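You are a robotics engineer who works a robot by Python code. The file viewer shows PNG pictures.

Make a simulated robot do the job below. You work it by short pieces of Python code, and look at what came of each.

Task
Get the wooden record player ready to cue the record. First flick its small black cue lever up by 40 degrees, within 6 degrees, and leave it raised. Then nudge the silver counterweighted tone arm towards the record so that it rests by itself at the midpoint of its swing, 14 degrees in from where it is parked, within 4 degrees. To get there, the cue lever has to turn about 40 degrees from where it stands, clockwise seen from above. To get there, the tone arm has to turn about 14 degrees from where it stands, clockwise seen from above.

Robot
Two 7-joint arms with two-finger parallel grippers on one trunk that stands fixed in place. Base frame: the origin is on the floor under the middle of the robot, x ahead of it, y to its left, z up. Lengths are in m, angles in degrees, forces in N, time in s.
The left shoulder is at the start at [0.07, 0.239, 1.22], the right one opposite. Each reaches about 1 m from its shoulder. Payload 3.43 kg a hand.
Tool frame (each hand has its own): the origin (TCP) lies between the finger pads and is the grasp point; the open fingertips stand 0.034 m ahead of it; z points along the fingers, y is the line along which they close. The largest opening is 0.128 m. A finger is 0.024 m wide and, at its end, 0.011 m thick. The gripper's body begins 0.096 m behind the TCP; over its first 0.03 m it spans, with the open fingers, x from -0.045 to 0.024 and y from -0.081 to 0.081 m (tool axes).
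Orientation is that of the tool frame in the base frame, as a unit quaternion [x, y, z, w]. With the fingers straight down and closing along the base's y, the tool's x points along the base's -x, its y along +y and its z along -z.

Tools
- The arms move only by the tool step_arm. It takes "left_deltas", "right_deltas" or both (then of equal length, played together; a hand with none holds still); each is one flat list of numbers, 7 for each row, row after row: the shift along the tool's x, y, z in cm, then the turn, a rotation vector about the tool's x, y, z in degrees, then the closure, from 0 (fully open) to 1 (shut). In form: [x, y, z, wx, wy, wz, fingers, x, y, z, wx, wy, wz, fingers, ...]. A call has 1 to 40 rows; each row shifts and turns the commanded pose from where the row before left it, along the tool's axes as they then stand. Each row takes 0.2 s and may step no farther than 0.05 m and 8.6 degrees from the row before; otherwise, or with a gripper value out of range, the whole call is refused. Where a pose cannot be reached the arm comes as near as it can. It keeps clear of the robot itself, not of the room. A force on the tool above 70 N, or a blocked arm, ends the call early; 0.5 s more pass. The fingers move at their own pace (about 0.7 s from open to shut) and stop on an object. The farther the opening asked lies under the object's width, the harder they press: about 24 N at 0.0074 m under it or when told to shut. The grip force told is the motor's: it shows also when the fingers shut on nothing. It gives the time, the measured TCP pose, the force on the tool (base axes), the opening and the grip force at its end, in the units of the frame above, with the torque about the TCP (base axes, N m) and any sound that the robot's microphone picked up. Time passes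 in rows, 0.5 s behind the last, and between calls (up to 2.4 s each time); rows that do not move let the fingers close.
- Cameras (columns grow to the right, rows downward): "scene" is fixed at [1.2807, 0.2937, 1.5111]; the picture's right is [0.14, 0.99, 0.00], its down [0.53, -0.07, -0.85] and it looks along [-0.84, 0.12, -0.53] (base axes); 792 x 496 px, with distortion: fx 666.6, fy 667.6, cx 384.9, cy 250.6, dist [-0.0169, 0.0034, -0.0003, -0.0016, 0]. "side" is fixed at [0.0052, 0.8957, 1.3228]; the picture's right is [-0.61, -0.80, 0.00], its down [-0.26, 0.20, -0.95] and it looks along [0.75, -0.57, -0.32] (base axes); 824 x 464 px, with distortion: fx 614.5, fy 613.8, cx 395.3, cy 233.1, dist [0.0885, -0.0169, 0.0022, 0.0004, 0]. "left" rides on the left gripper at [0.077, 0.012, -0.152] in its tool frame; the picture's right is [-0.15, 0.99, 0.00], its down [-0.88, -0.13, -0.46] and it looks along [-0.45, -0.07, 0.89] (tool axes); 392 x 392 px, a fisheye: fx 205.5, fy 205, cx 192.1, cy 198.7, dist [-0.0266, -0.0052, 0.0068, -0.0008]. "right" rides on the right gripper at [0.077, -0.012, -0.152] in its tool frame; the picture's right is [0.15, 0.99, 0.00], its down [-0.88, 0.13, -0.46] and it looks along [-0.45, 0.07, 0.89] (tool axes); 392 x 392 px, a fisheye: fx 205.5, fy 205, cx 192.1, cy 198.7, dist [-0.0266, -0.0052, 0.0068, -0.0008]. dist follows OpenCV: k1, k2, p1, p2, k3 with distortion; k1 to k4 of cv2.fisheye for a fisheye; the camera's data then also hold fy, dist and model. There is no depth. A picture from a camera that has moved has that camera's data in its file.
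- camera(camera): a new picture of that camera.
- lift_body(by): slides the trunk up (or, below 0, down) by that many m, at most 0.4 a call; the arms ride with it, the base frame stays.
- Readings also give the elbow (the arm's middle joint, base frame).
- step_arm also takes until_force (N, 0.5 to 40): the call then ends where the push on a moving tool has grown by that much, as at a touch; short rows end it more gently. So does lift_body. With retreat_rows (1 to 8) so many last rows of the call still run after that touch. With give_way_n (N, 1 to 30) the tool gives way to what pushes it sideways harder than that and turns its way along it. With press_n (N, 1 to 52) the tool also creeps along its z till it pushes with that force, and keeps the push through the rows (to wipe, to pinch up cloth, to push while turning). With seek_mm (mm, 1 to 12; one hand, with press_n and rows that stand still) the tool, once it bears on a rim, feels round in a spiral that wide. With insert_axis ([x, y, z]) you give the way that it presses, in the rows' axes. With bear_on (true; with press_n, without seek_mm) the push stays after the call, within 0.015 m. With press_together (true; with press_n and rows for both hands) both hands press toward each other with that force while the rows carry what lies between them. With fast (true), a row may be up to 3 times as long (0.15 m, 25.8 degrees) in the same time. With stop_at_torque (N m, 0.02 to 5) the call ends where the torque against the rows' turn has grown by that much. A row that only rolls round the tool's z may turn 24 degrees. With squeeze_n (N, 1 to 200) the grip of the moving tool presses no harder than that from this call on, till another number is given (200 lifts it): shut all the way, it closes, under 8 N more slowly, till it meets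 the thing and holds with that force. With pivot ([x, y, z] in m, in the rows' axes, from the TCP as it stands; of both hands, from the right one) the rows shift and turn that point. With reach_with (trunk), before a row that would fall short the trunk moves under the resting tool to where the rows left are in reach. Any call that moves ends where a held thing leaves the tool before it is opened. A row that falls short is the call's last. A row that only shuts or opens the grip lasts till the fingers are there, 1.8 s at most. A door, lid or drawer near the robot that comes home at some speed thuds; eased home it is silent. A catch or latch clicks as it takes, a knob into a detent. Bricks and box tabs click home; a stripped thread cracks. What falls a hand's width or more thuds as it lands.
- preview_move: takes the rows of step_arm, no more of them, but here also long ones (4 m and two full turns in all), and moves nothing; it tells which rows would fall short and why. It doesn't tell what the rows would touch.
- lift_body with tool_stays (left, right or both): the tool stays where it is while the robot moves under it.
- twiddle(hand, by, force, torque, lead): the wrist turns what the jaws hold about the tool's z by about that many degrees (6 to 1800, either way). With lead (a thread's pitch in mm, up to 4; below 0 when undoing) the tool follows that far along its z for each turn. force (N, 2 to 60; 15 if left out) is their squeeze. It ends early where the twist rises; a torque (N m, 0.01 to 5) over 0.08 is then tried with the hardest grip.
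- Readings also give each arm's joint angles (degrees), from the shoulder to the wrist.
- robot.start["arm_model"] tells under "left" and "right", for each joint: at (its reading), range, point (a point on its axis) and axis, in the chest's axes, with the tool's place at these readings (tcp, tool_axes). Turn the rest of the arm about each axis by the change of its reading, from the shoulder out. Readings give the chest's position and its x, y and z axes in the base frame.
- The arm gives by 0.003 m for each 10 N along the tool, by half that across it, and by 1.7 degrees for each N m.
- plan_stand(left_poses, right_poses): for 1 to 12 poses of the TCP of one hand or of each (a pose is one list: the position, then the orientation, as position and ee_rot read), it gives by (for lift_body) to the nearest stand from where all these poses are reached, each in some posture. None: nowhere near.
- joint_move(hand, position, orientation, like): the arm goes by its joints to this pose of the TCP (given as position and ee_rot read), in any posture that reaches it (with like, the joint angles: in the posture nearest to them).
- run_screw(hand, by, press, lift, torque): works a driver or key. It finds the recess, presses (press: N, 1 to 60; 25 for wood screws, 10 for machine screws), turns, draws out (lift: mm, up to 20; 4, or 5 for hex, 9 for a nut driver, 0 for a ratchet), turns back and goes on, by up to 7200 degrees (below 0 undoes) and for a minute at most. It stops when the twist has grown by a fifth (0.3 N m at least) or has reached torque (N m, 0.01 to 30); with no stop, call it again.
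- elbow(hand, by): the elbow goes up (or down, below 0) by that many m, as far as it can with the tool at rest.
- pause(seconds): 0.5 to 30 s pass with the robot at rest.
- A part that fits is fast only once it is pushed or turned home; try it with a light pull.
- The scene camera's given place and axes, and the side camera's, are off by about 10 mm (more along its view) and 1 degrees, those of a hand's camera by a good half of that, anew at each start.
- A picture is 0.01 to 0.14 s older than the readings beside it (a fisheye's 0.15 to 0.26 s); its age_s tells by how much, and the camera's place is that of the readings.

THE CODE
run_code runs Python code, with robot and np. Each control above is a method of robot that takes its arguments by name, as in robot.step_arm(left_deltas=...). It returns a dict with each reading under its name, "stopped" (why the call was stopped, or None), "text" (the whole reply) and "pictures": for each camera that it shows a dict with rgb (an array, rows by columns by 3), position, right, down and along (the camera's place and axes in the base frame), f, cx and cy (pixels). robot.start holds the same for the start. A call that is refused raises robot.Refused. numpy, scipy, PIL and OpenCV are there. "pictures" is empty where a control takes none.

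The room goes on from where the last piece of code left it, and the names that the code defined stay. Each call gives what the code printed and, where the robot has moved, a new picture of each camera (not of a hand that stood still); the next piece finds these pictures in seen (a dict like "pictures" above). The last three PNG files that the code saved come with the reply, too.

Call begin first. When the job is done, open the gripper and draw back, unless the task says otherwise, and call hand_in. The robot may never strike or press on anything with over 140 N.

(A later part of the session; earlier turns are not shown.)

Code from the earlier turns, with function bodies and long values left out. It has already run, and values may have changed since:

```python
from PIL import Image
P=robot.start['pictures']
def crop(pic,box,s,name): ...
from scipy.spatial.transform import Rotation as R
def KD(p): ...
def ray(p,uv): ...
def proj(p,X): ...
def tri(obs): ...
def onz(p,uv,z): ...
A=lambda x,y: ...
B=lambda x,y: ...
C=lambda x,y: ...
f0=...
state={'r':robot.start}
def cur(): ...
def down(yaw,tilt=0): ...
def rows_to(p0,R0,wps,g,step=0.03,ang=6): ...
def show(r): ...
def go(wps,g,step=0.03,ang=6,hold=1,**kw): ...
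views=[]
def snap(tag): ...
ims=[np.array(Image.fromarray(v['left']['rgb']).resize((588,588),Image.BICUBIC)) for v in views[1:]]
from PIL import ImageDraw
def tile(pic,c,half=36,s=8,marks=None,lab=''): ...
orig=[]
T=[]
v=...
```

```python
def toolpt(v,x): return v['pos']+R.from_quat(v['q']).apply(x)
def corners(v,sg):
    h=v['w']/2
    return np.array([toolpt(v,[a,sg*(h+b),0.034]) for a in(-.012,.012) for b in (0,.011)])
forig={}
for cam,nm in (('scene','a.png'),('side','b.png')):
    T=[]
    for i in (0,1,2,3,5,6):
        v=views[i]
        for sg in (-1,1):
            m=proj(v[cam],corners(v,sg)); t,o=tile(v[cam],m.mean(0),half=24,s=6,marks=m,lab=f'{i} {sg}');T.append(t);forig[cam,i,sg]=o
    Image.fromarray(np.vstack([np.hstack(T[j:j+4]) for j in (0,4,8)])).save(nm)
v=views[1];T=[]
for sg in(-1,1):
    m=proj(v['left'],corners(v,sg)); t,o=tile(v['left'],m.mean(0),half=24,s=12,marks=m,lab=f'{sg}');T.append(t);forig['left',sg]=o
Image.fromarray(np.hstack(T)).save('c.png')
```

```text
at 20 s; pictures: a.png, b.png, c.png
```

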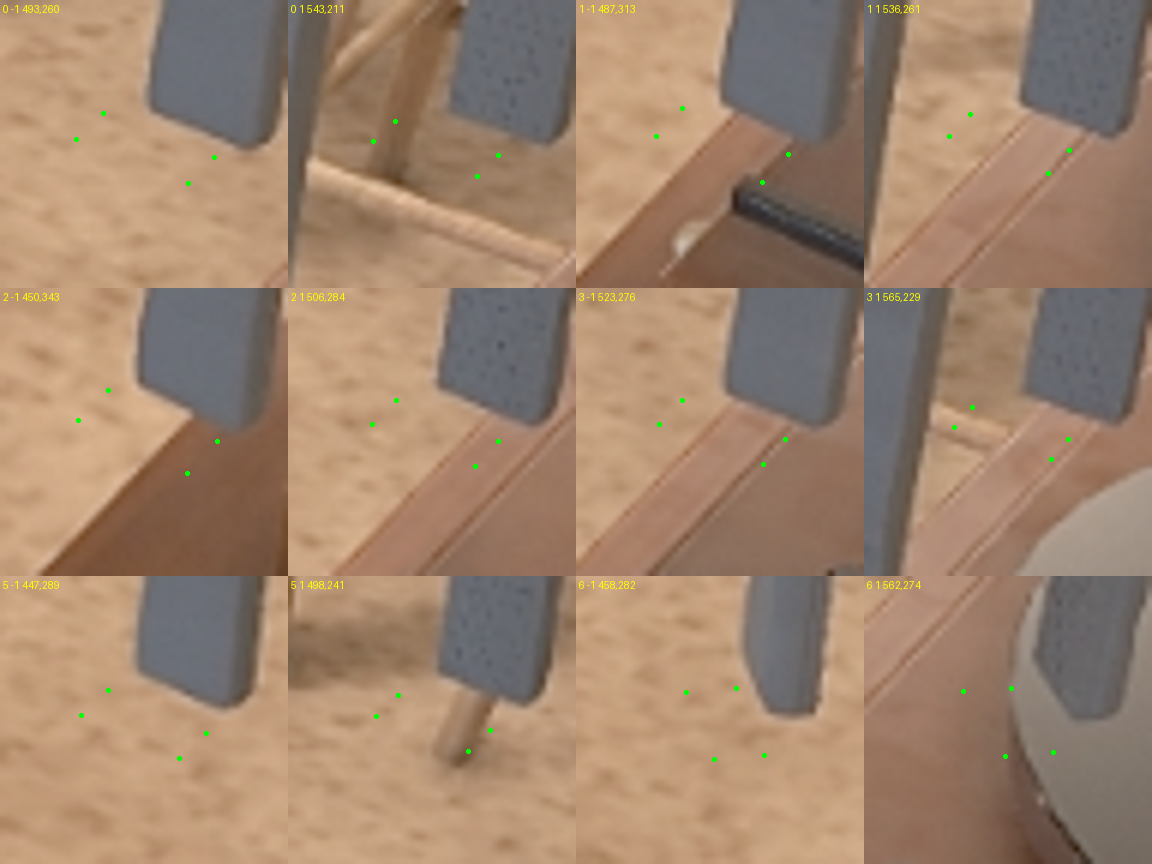

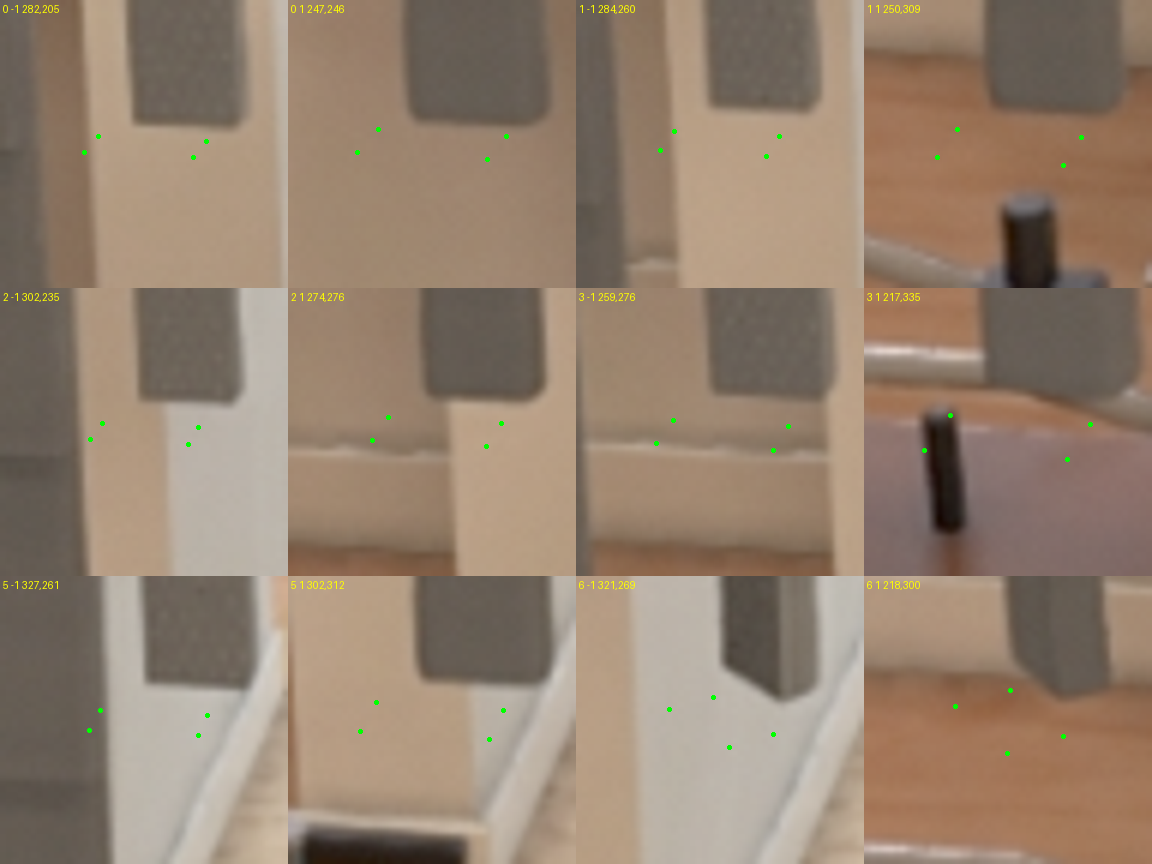

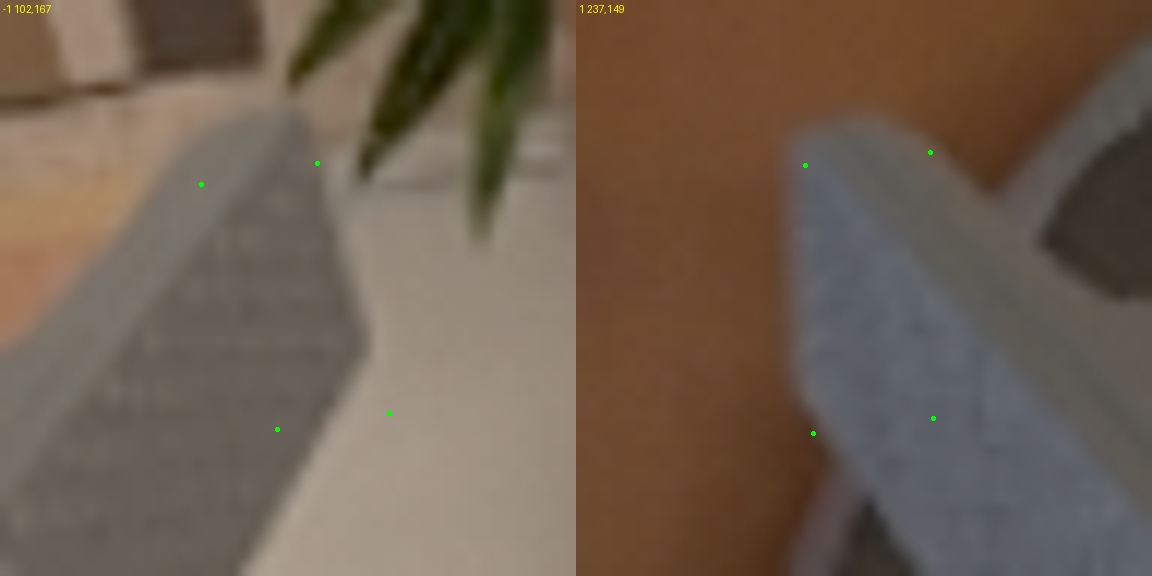

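```python
from scipy.optimize import least_squares
def tp(o,x,y,s,W): return (o[0]+((x%W)+.5)/s-.5,o[1]+((y%W)+.5)/s-.5)
known=[] # cam, view, X, uv
sc={(0,-1):(199,130),(0,1):(498,128),(1,-1):(770,123),(1,1):(1068,121),(2,-1):(188,409),(2,1):(487,407),(3,-1):(772,410),(3,1):(1071,409),(5,-1):(182,691),(5,1):(483,689)}
sd={(0,-1):(185,126),(0,1):(473,124),(1,-1):(760,109),(1,1):(1049,112),(2,-1):(186,402),(2,1):(479,400),(3,-1):(767,397),(5,-1):(197,686),(5,1):(480,684)}
for (i,sg),(x,y) in sc.items(): known.append(('scene',i,toolpt(views[i],[0,-.074 if sg<0 else .064,.034]),tp(forig['scene',i,sg],x,y,6,288)))
for (i,sg),(x,y) in sd.items(): known.append(('side',i,toolpt(views[i],[0,-.064 if sg<0 else .074,.034]),tp(forig['side',i,sg],x,y,6,288)))
for sg,a,(x,y) in ((-1,.012,(297,103)),(-1,-.012,(372,345)),(1,.012,(786,135)),(1,-.012,(798,395))):
    known.append(('left',1,toolpt(views[1],[a,sg*.064,.034]),tp(forig['left',sg],x,y,12,576)))
obs=[]
hv={'posttop':[(220,355),(773,368),(172,938),(804,926),(208,384),(778,337),(302,953)],
'levtip':[(198,176),(745,137),(157,713),(770,712),(184,175),(750,133),(124,822)],
'liftTop':[(423,452),(1030,503),None,(990,1047),(447,437),(1008,492),None],
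'headfront':[(412,368),(1010,382),(407,963),(1000,935),(446,361),(993,363),(466,815)]}
for k,l in hv.items():
    for i,xy in enumerate(l):
        if xy: obs.append(('left',i,k,tp(orig[i],*xy,8,576)))
for k,(a,b,c) in f0.items():
    obs+= [('scene',0,k,a),('side',0,k,b)]
obs.append(('left',4,'pivtop',((303+.5)/1.5-.5,(938-588+.5)/1.5-.5)))
names=list(f0)+['headfront']
def adj(p,d):
    M=np.stack([p['right'],p['down'],p['along']],1); q=dict(p)
    q['position']=p['position']+M@d[:3]; M2=M@R.from_rotvec(d[3:]).as_matrix()
    q['right'],q['down'],q['along']=M2.T; return q
ci={'left':0,'scene':1,'side':2}
def res(x):
    D=x[:18].reshape(3,6);X=x[18:].reshape(-1,3);r=[]
    for c,i,Xk,uv in known: r+=list((proj(adj(views[i][c],D[ci[c]]),Xk)[0]-uv)/0.7)
    for c,i,k,uv in obs: r+=list((proj(adj(views[i][c],D[ci[c]]),X[names.index(k)])[0]-uv)/0.5)
    r+=list(D[0]/np.array([.004]*3+[.007]*3))+list(D[1]/np.array([.01]*3+[.015]*3))+list(D[2]/np.array([.01]*3+[.015]*3))
    return np.array(r)
x0=np.concatenate([np.zeros(18)]+[tri([(P['scene'],f0[k][0]),(P['side'],f0[k][1])])[0] for k in f0]+[[0.61,0.61,0.94]])
s=least_squares(res,x0,x_scale=0.01,loss='soft_l1')
D=s.x[:18].reshape(3,6);PT=dict(zip(names,s.x[18:].reshape(-1,3)))
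print(D[:,:3],np.degrees(D[:,3:]))
for k in names: print(k,PT[k])
rr=res(s.x)[:-18].reshape(-1,2)
print(np.sqrt((rr**2).mean()))
for o,e in zip([(k[0],k[1]) for k in known]+[o[:3] for o in obs],rr):
    if np.abs(e).max()>1.5: print(o,e)
cal=lambda pic,c: adj(pic,D[ci[c]])
ang=lambda d: np.degrees(np.arctan2(d[1],d[0]))
print(ang(PT['levtip']-PT['posttop']),np.linalg.norm((PT['levtip']-PT['posttop'])[:2]),ang(PT['liftTop']-PT['pivtop']),np.linalg.norm((PT['liftTop']-PT['pivtop'])[:2]),ang(PT['bend']-PT['cwfront']))
```

```text
[[ 0.0022  0.0038 -0.0016]
 [-0.0043  0.0021  0.0125]
 [-0.0017  0.0009 -0.0017]] [[-0.3249 -0.0579 -0.5499]
 [-0.5943 -0.4294 -0.7081]
 [-0.6084 -0.5645  0.1058]]
levtip [0.6078 0.5527 0.9079]
posttop [0.6358 0.58   0.9135]
postbase [0.6362 0.5802 0.8908]
liftTop [0.6207 0.6186 0.9496]
pivtop [0.7835 0.7641 0.919 ]
resttop [0.678  0.6578 0.9191]
restbase [0.6786 0.6582 0.8917]
corner [0.6151 0.5351 0.8882]
bend [0.6651 0.6438 0.9299]
cwfront [0.8027 0.7821 0.9302]
headfront [0.6111 0.6105 0.9261]
0.9071849092682703
('scene', 0) [-0.1348 -2.2788]
('scene', 0) [-0.5993 -1.9292]
('side', 0) [-0.0903 -3.1855]
('side', 0) [ 0.3353 -3.4438]
('side', 5) [-1.7838  0.5769]
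('left', 1) [-0.5933 -2.1819]
('left', 2, 'posttop') [ 2.267  -0.1841]
('left', 6, 'posttop') [-0.1848  1.984 ]
('left', 1, 'levtip') [-1.5769 -0.1417]
('left', 3, 'liftTop') [0.728  1.5486]
('left', 4, 'liftTop') [ 1.5705 -1.0151]
('left', 0, 'headfront') [-1.0135 -1.9174]
('side', 0, 'levtip') [0.0639 1.8052]
('left', 4, 'pivtop') [2.0346 1.8143]
-135.72834536584566 0.03909626869172926 -138.21833002831355 0.21831502967535663 -134.85903382844205
at 20 s; pictures: none, as the robot has not moved
```

```python
post=PT['posttop'].copy(); TH0=-135.4
def uv_(th): a=np.radians(th); return np.array([np.cos(a),np.sin(a),0]),np.array([np.sin(a),-np.cos(a),0])
def levpose(th,gap,z,r=0.033):
    u,n=uv_(th); p=post+r*u-(0.0145+gap)*n; p[2]=z; return p,down(th+180)
print(levpose(TH0,0.012,1.0)[0])
go([levpose(TH0,0.012,1.03)],1,hold=3)
go([levpose(TH0,0.012,0.975)],1,step=0.015,hold=2)
v=snap('pre')
def marked(v,pts,fing=True):
    out=[]
    for c,half,s in (('scene',48,6),('side',48,6),('left',48,6)):
        p=cal(v[c],c); m=list(pts)
        if fing: m+=[toolpt(v,[a,b,.034]) for a in(-.012,.012) for b in(-.011-v['w']/2,.011+v['w']/2)]
        m=proj(p,np.array(m)); out.append(tile(p,m.mean(0),half,s,marks=m,lab=c)[0])
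    return Image.fromarray(np.hstack(out))
marked(v,[PT['posttop'],PT['levtip']]).save('a.png')
```

```text
[0.6309 0.5379 1.    ]
t 22.4 pos [0.6314, 0.5365, 1.03] q [-0.38, 0.925, 0.001, 0.002] F [-0.3, 0.3, 0.2] w 0.0 stop None
t 23.7 pos [0.6295, 0.5387, 0.9738] q [-0.38, 0.925, 0.001, 0.001] F [0.9, -0.1, 0.0] w 0.0 stop None
at 24 s; pictures: scene, left, side, a.png
```

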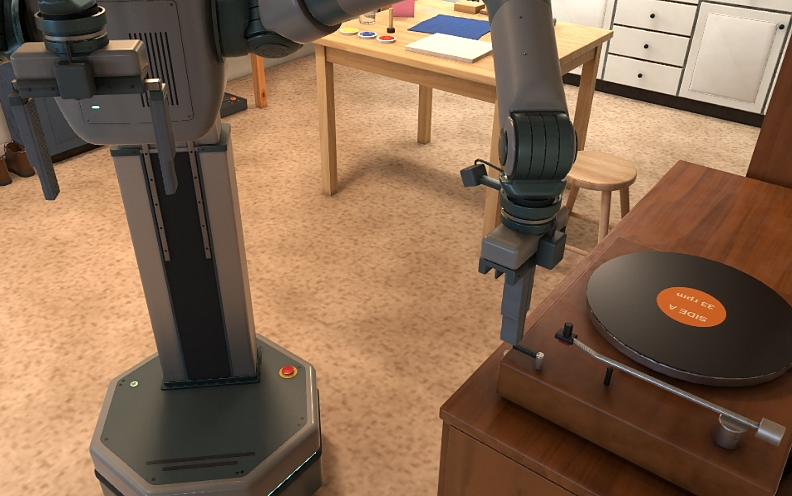

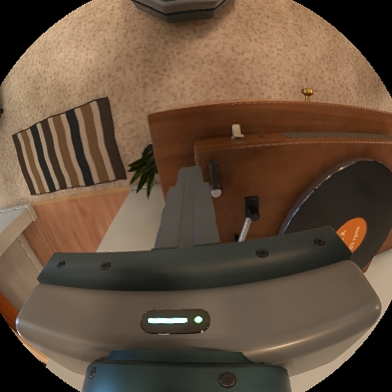

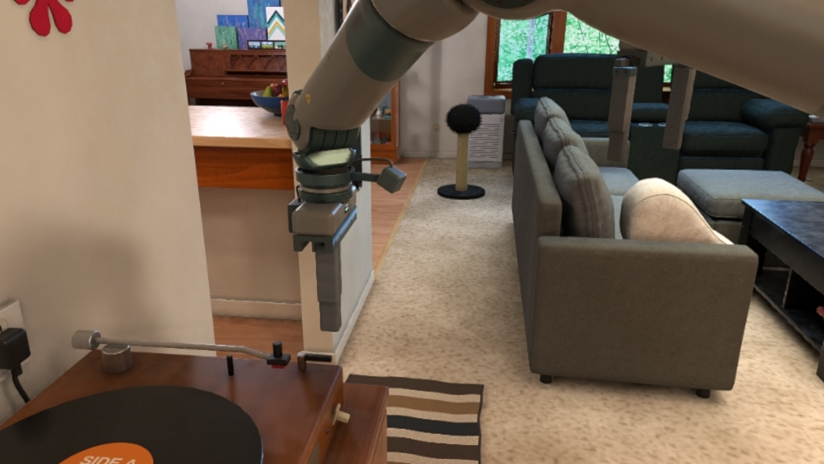

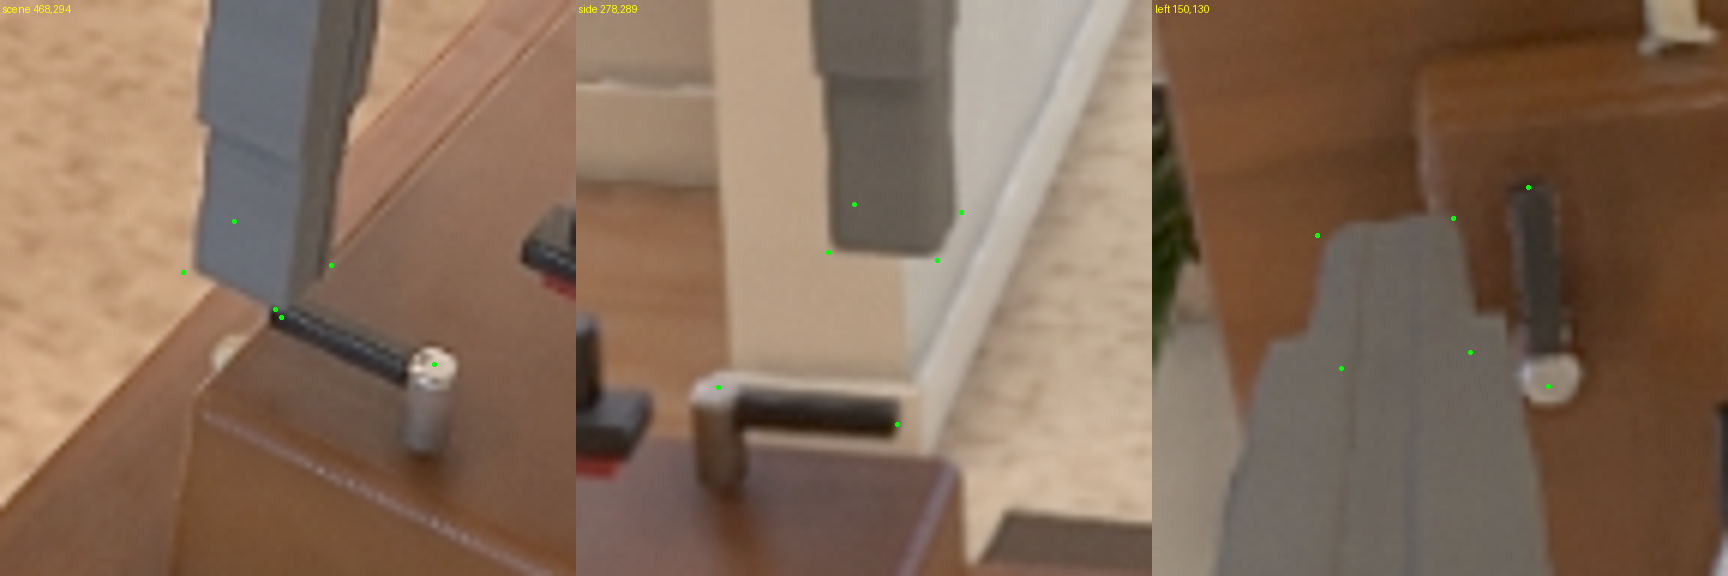

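```python
go([levpose(TH0,0.010,0.935)],1,step=0.006,hold=2,until_force=4)
v=snap('low'); print(v['pos'],levpose(TH0,0.010,0.935)[0])
marked(v,[PT['posttop'],PT['levtip']]).save('a.png')
```

```text
t 26.4 pos [0.631, 0.5406, 0.9366] q [-0.38, 0.925, -0.003, -0.001] F [-0.2, -0.5, 0.2] w 0.0 stop None
[0.6314 0.5407 0.9363] [0.6295 0.5394 0.935 ]
at 27 s; pictures: scene, left, side, a.png
```

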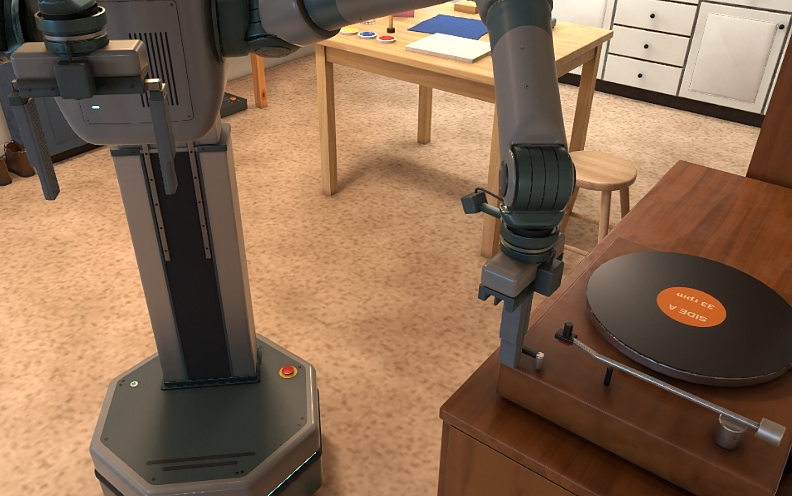

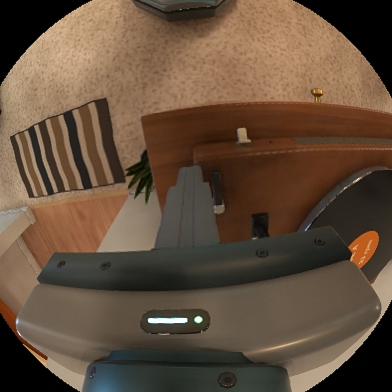

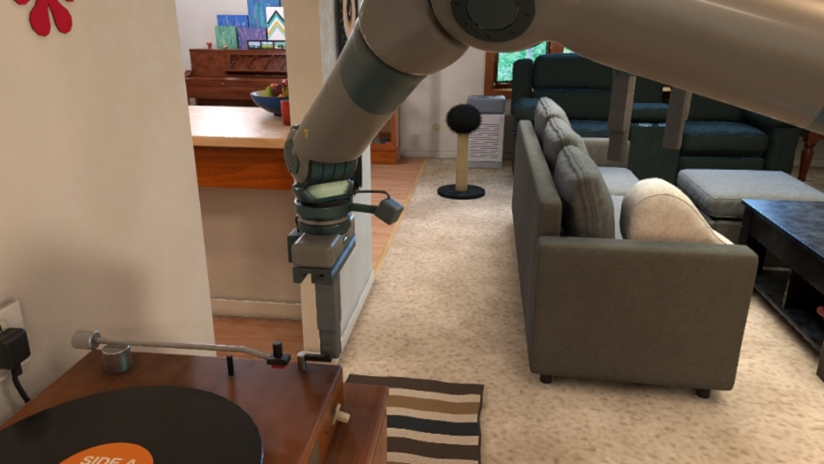

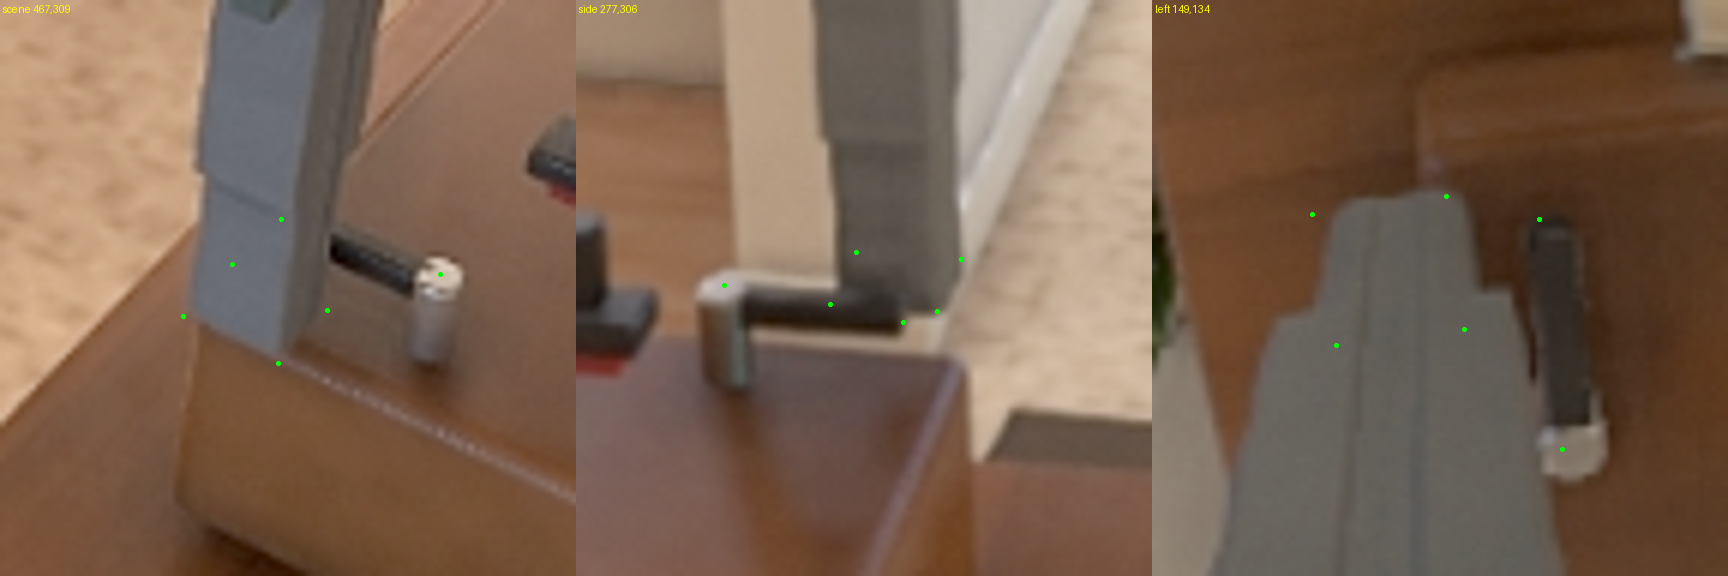

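```python
def levtipat(th): return post+0.039*uv_(th)[0]+[0,0,-0.0045]
wps=[levpose(TH0,0.0,0.934)]+[levpose(th,0.0,0.934) for th in np.linspace(TH0,-157,9)[1:]]
r=go(wps,1,step=0.003,hold=2,until_force=6); print(r['text'][:400])
v=snap('half'); print(v['pos'],wps[-1][0])
marked(v,[PT['posttop']]+[levtipat(t) for t in(TH0,TH0-10,TH0-20,TH0-30,TH0-40)]).save('a.png')
```

```text
t 29.9 pos [0.6107, 0.5532, 0.9333] q [-0.199, 0.98, 0.001, -0.002] F [-0.1, -0.2, -0.1] w 0.0 stop None
t: 29.9
left_position: [0.6107, 0.5532, 0.9333]
left_ee_rot: [-0.199, 0.98, 0.001, -0.002]
left_force: [-0.1, -0.2, -0.1]
left_mean force: [0.12, 0.13, -0.34]
left_ft_torque: [-0.02, 0.03, 0.0]
left_gripper_width: 0.0
left_grasp_force: 17.3
left_joint angles: [-55.8, 129.7, 19.7, 82.2, 122.6, -54.6, 30.7]
left_elbow: [0.3207, 0.5616, 1.3528]
right_position: [0.52, 0.0525, 1.1588]
right_ee_rot: [0.
[0.6106 0.5533 0.9332] [0.6111 0.5537 0.934 ]
at 30 s; pictures: scene, left, side, a.png
```

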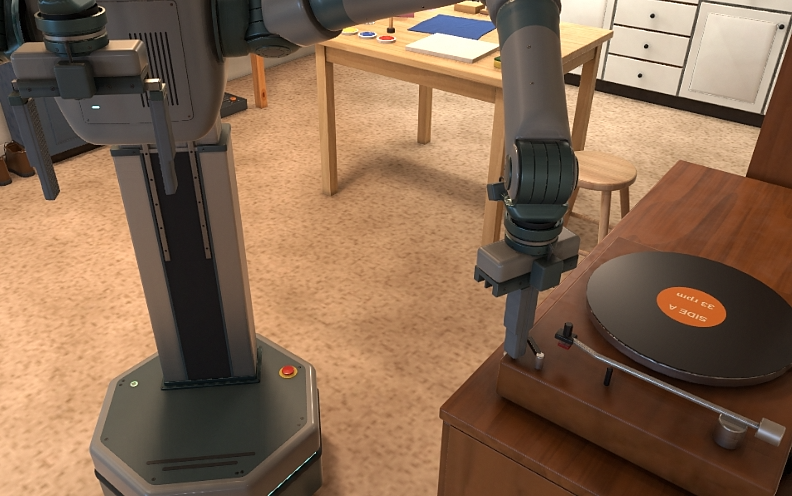

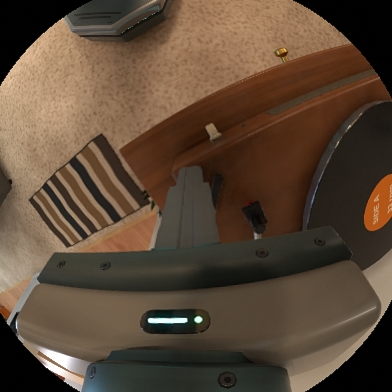

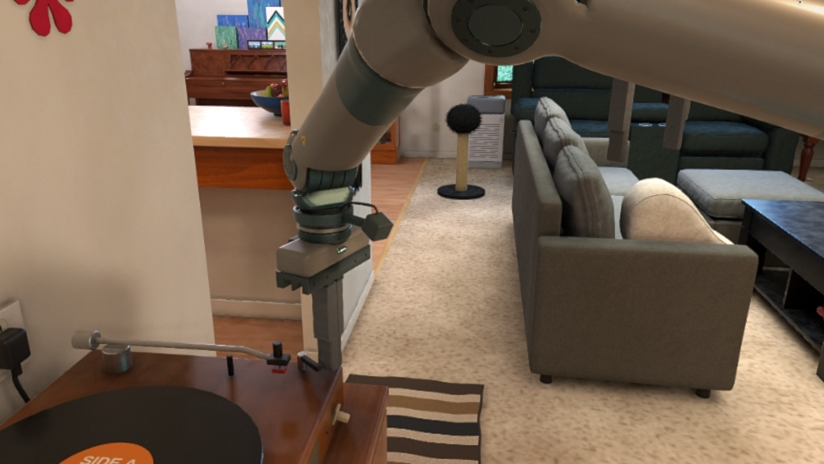

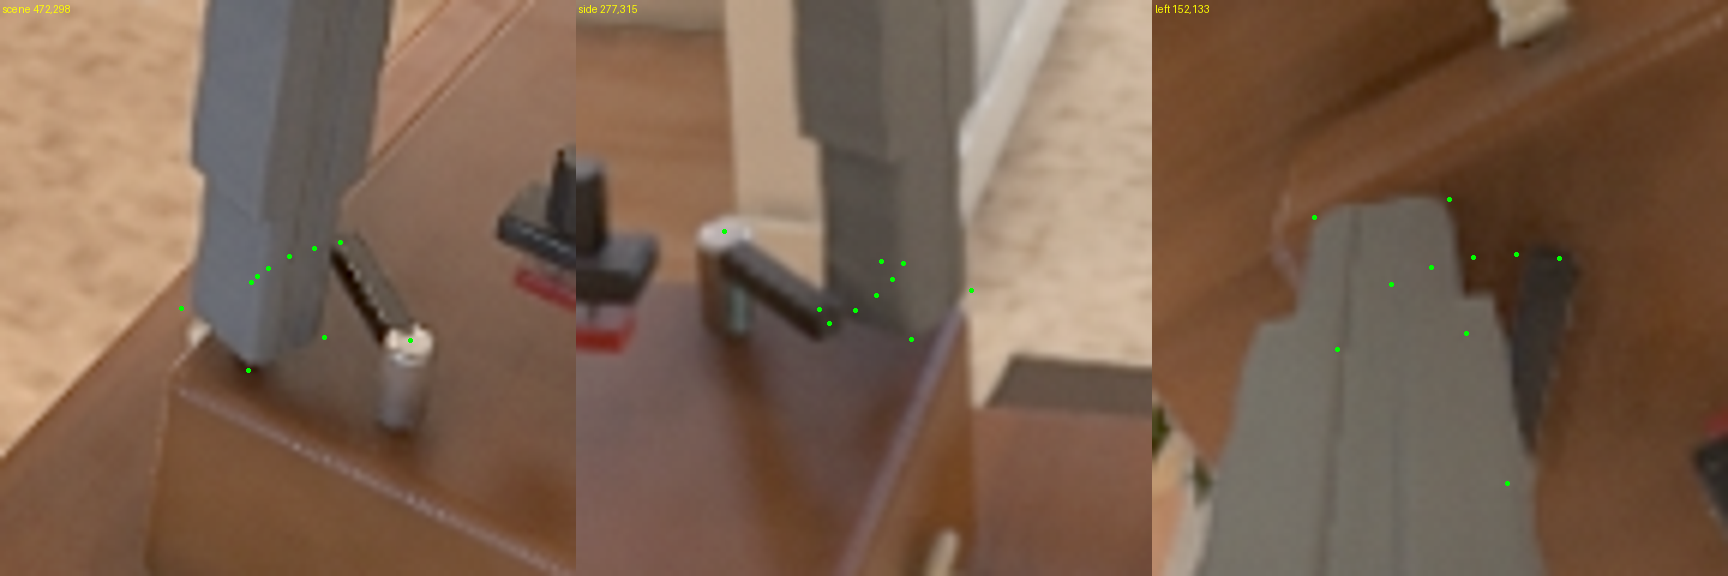

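```python
go([levpose(-157,0.006,0.936),levpose(-157,0.006,1.02)],1,step=0.012,hold=1)
go([([0.635,0.595,1.02],down(45))],0,hold=3)
v=snap('after')
marked(v,[PT['posttop']]+[levtipat(t) for t in(TH0,TH0-10,TH0-20,TH0-30,TH0-40,TH0-50)],fing=False).save('a.png')
T=[]
for c in ('scene','side'):
    m=proj(cal(v[c],c),[0.622,0.60,0.92])[0]
    T.append(np.hstack([tile(views[0][c],m,42,8)[0],tile(v[c],m,42,8)[0]]))
Image.fromarray(np.vstack(T)).save('b.png')
```

```text
t 32.5 pos [0.6123, 0.5475, 1.0196] q [-0.199, 0.98, 0.0, -0.002] F [0.7, 0.1, -0.7] w 0.0 stop None
t 34.0 pos [0.6359, 0.596, 1.0214] q [-0.383, 0.924, 0.0, 0.002] F [0.9, 0.1, -0.7] w 0.128 stop None
at 35 s; pictures: scene, left, side, a.png, b.png
```

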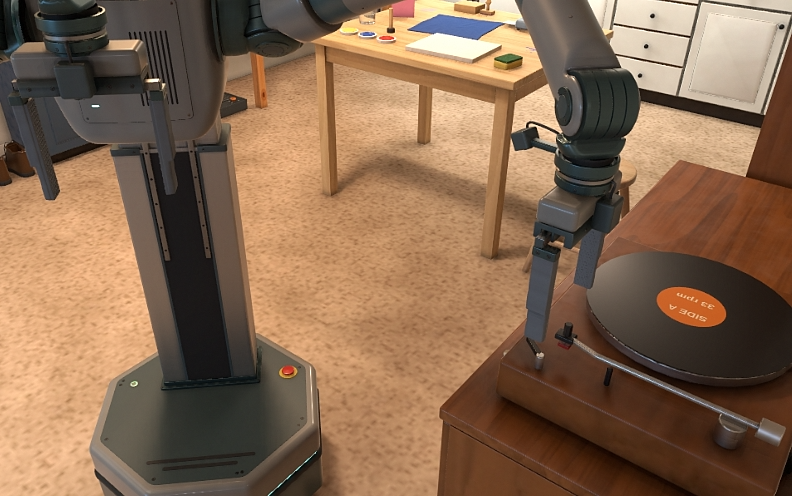

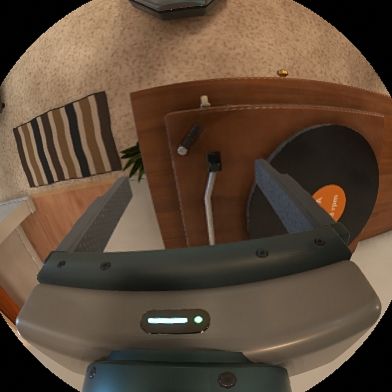

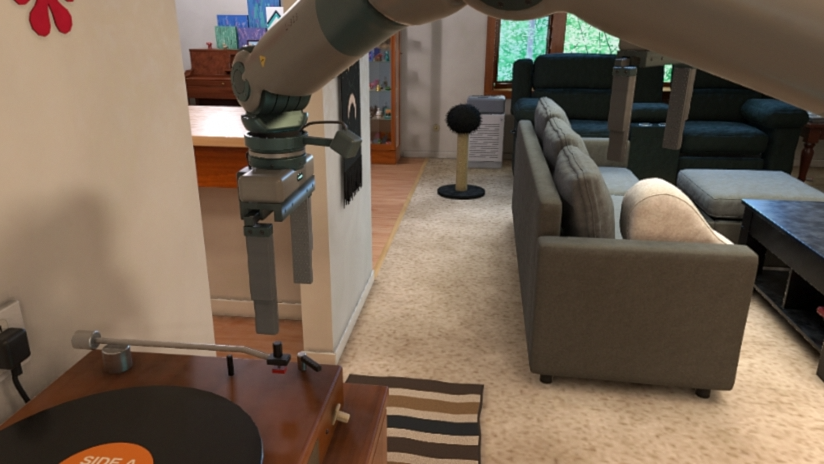

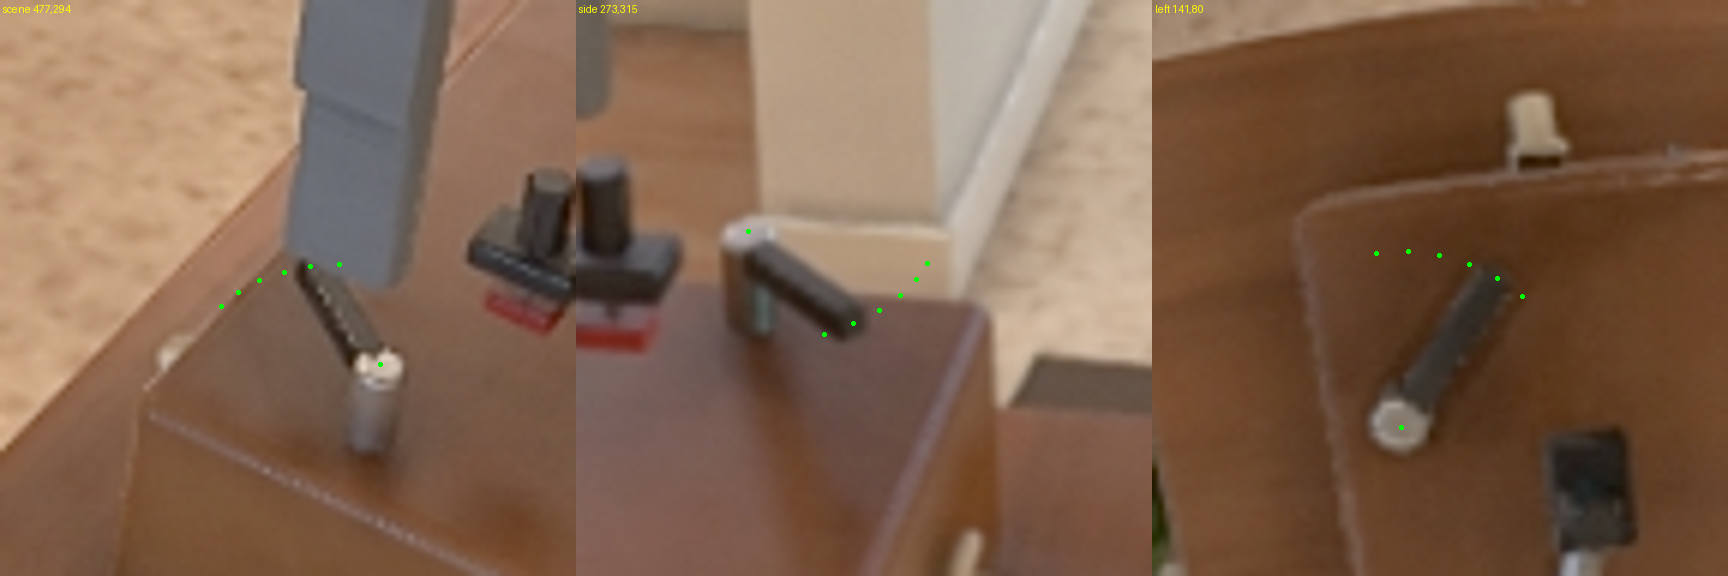

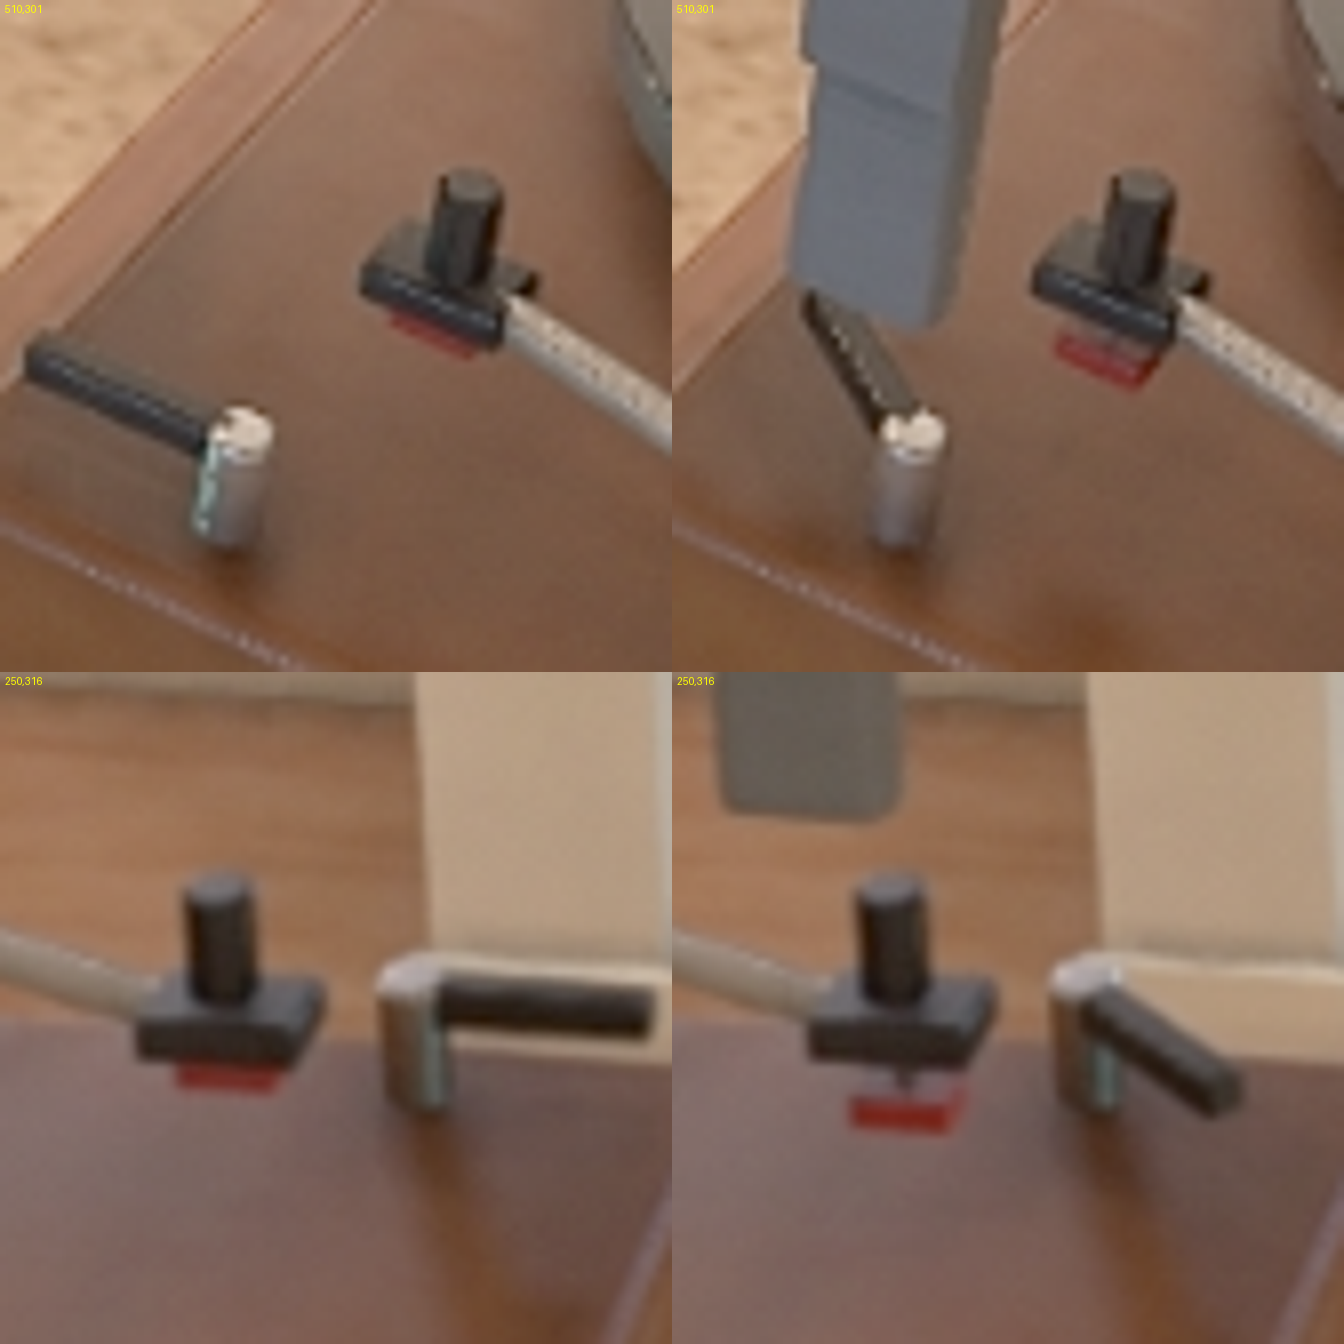

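```python
piv=PT['pivtop'].copy(); AR=np.linalg.norm((PT['liftTop']-piv)[:2]); A0=ang(PT['liftTop']-piv)
def armpose(d,gap,z):
    u,n=uv_(A0-d); p=piv+AR*u-(0.015+gap)*n; p[2]=z; return p,down(A0-d+180)
def liftat(d): p=piv+AR*uv_(A0-d)[0]; p[2]=PT['liftTop'][2]; return p
print('label',tri([(cal(P['scene'],'scene'),(691.3,306.6)),(cal(views[4]['left'],'left'),(477/1.5,(826-588)/1.5))]), liftat(14))
go([armpose(0,0.012,1.02)],1,hold=4)
go([armpose(0,0.012,0.973)],1,step=0.006,hold=2,until_force=4)
v=snap('armpre'); print(v['pos'],armpose(0,0.012,0.973)[0])
marked(v,[liftat(d) for d in(0,7,14)]).save('a.png')
```

```text
label (array([0.561 , 0.8329, 0.9121]), array([0.0014, 0.0014])) [0.5904 0.6623 0.9496]
t 35.8 pos [0.6396, 0.5985, 1.0193] q [-0.357, 0.934, 0.001, 0.001] F [-0.3, -0.2, -0.4] w 0.0 stop None
t 38.1 pos [0.6375, 0.5996, 0.9737] q [-0.357, 0.934, 0.001, 0.001] F [-0.1, -0.7, -0.8] w 0.0 stop None
[0.6375 0.5995 0.9738] [0.6387 0.5985 0.973 ]
at 39 s; pictures: scene, left, side, a.png
```

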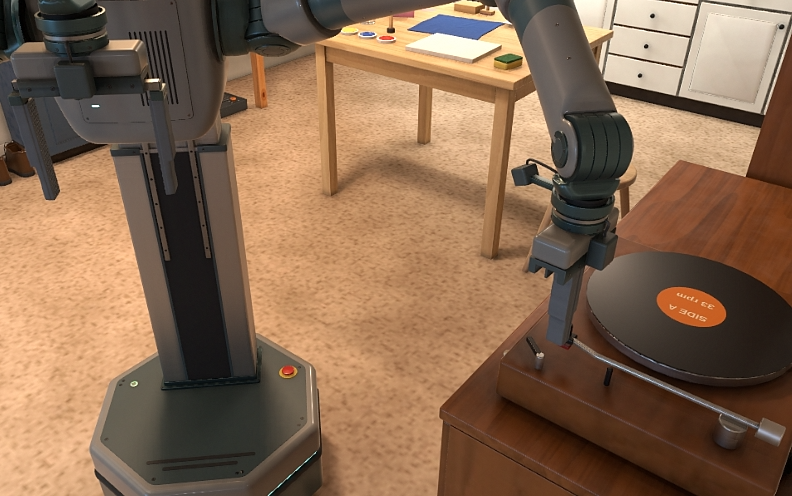

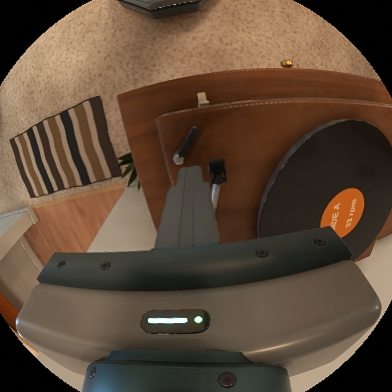

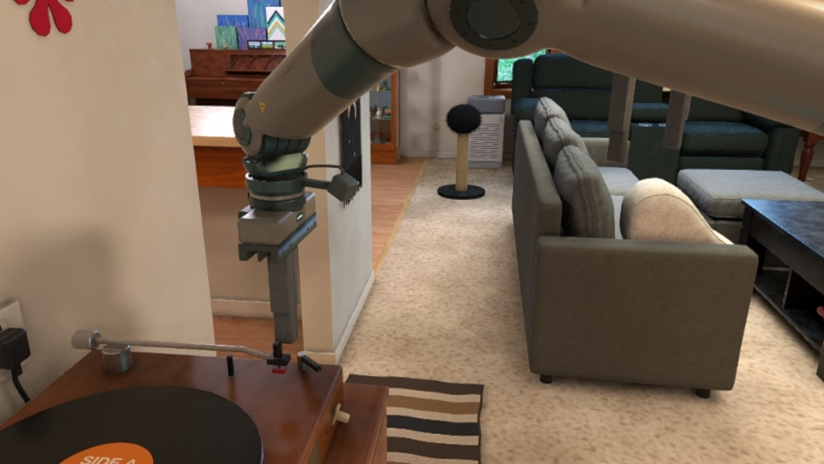

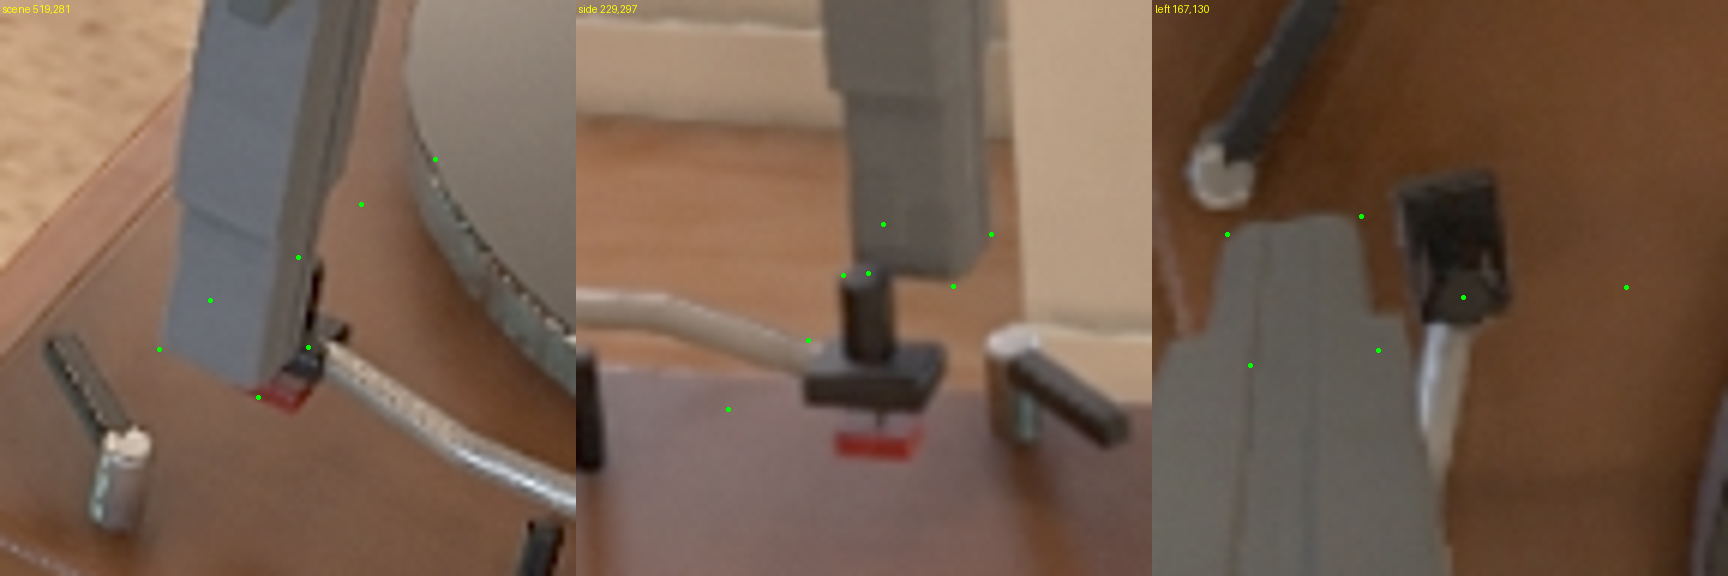

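```python
wps=[armpose(0,0.0,0.972)]+[armpose(d,0.0,0.972) for d in np.linspace(0,6,13)[1:]]
r=go(wps,1,step=0.002,hold=2,until_force=4); print(r['text'][:200])
v=snap('arm6'); print(v['pos'],wps[-1][0])
marked(v,[liftat(d) for d in(0,6,10,14,18)]).save('a.png')
```

```text
t 42.9 pos [0.6163, 0.6224, 0.9729] q [-0.308, 0.951, -0.002, -0.001] F [0.2, 0.3, 0.0] w 0.0 stop None
t: 42.9
left_position: [0.6163, 0.6224, 0.9729]
left_ee_rot: [-0.308, 0.951, -0.002, -0.001]
left_force: [0.2, 0.3, 0.0]
left_mean force: [-0.03, 0.11, 0.3]
left_ft_torque: [0.0, 0.03, 0.0]
left_gripp
[0.6162 0.6224 0.9728] [0.6152 0.6243 0.972 ]
at 43 s; pictures: scene, left, side, a.png
```

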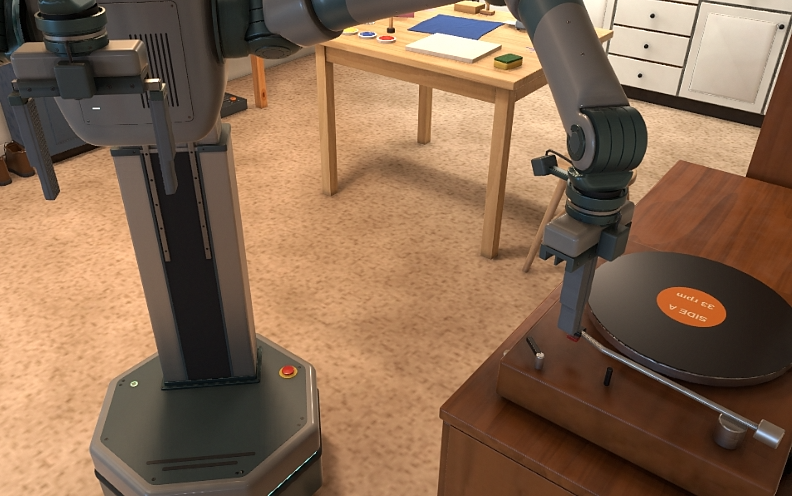

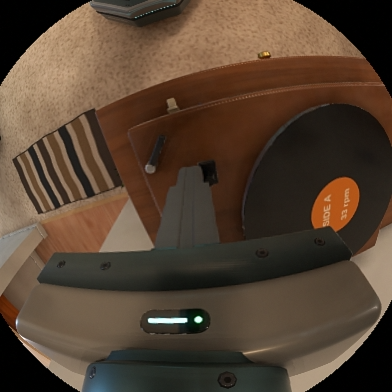

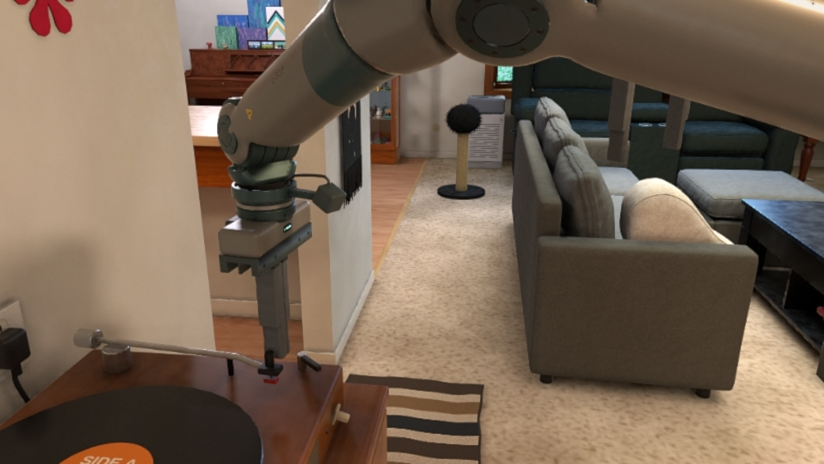

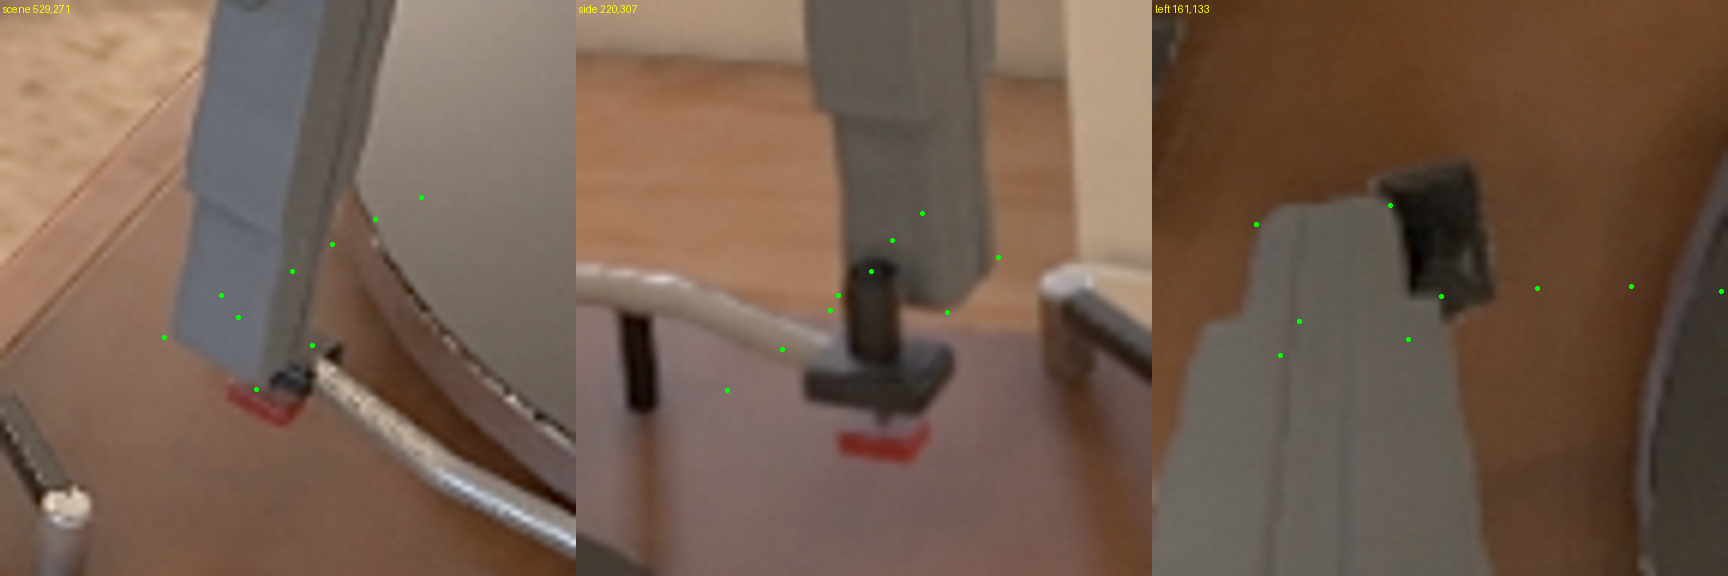

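```python
wps=[armpose(d,0.0,0.972) for d in np.linspace(6,14,17)[1:]]
r=go(wps,1,step=0.003,hold=2,until_force=4)
v=snap('arm14'); print(v['pos'],wps[-1][0])
marked(v,[liftat(d) for d in(6,10,14,18)]).save('a.png')
go([armpose(14,0.015,0.975),armpose(14,0.015,1.03)],1,step=0.008,hold=1)
v=snap('arm14up')
marked(v,[liftat(d) for d in(6,10,14,18)],fing=False).save('b.png')
```

```text
t 47.4 pos [0.5962, 0.6507, 0.9715] q [-0.238, 0.971, 0.001, -0.002] F [-0.6, -0.5, 0.1] w 0.0 stop None
[0.5962 0.6508 0.9715] [0.5974 0.6491 0.972 ]
t 50.4 pos [0.6046, 0.6335, 1.0294] q [-0.24, 0.971, -0.001, 0.003] F [0.3, 0.2, -0.8] w 0.0 stop None
at 51 s; pictures: scene, left, side, a.png, b.png
```

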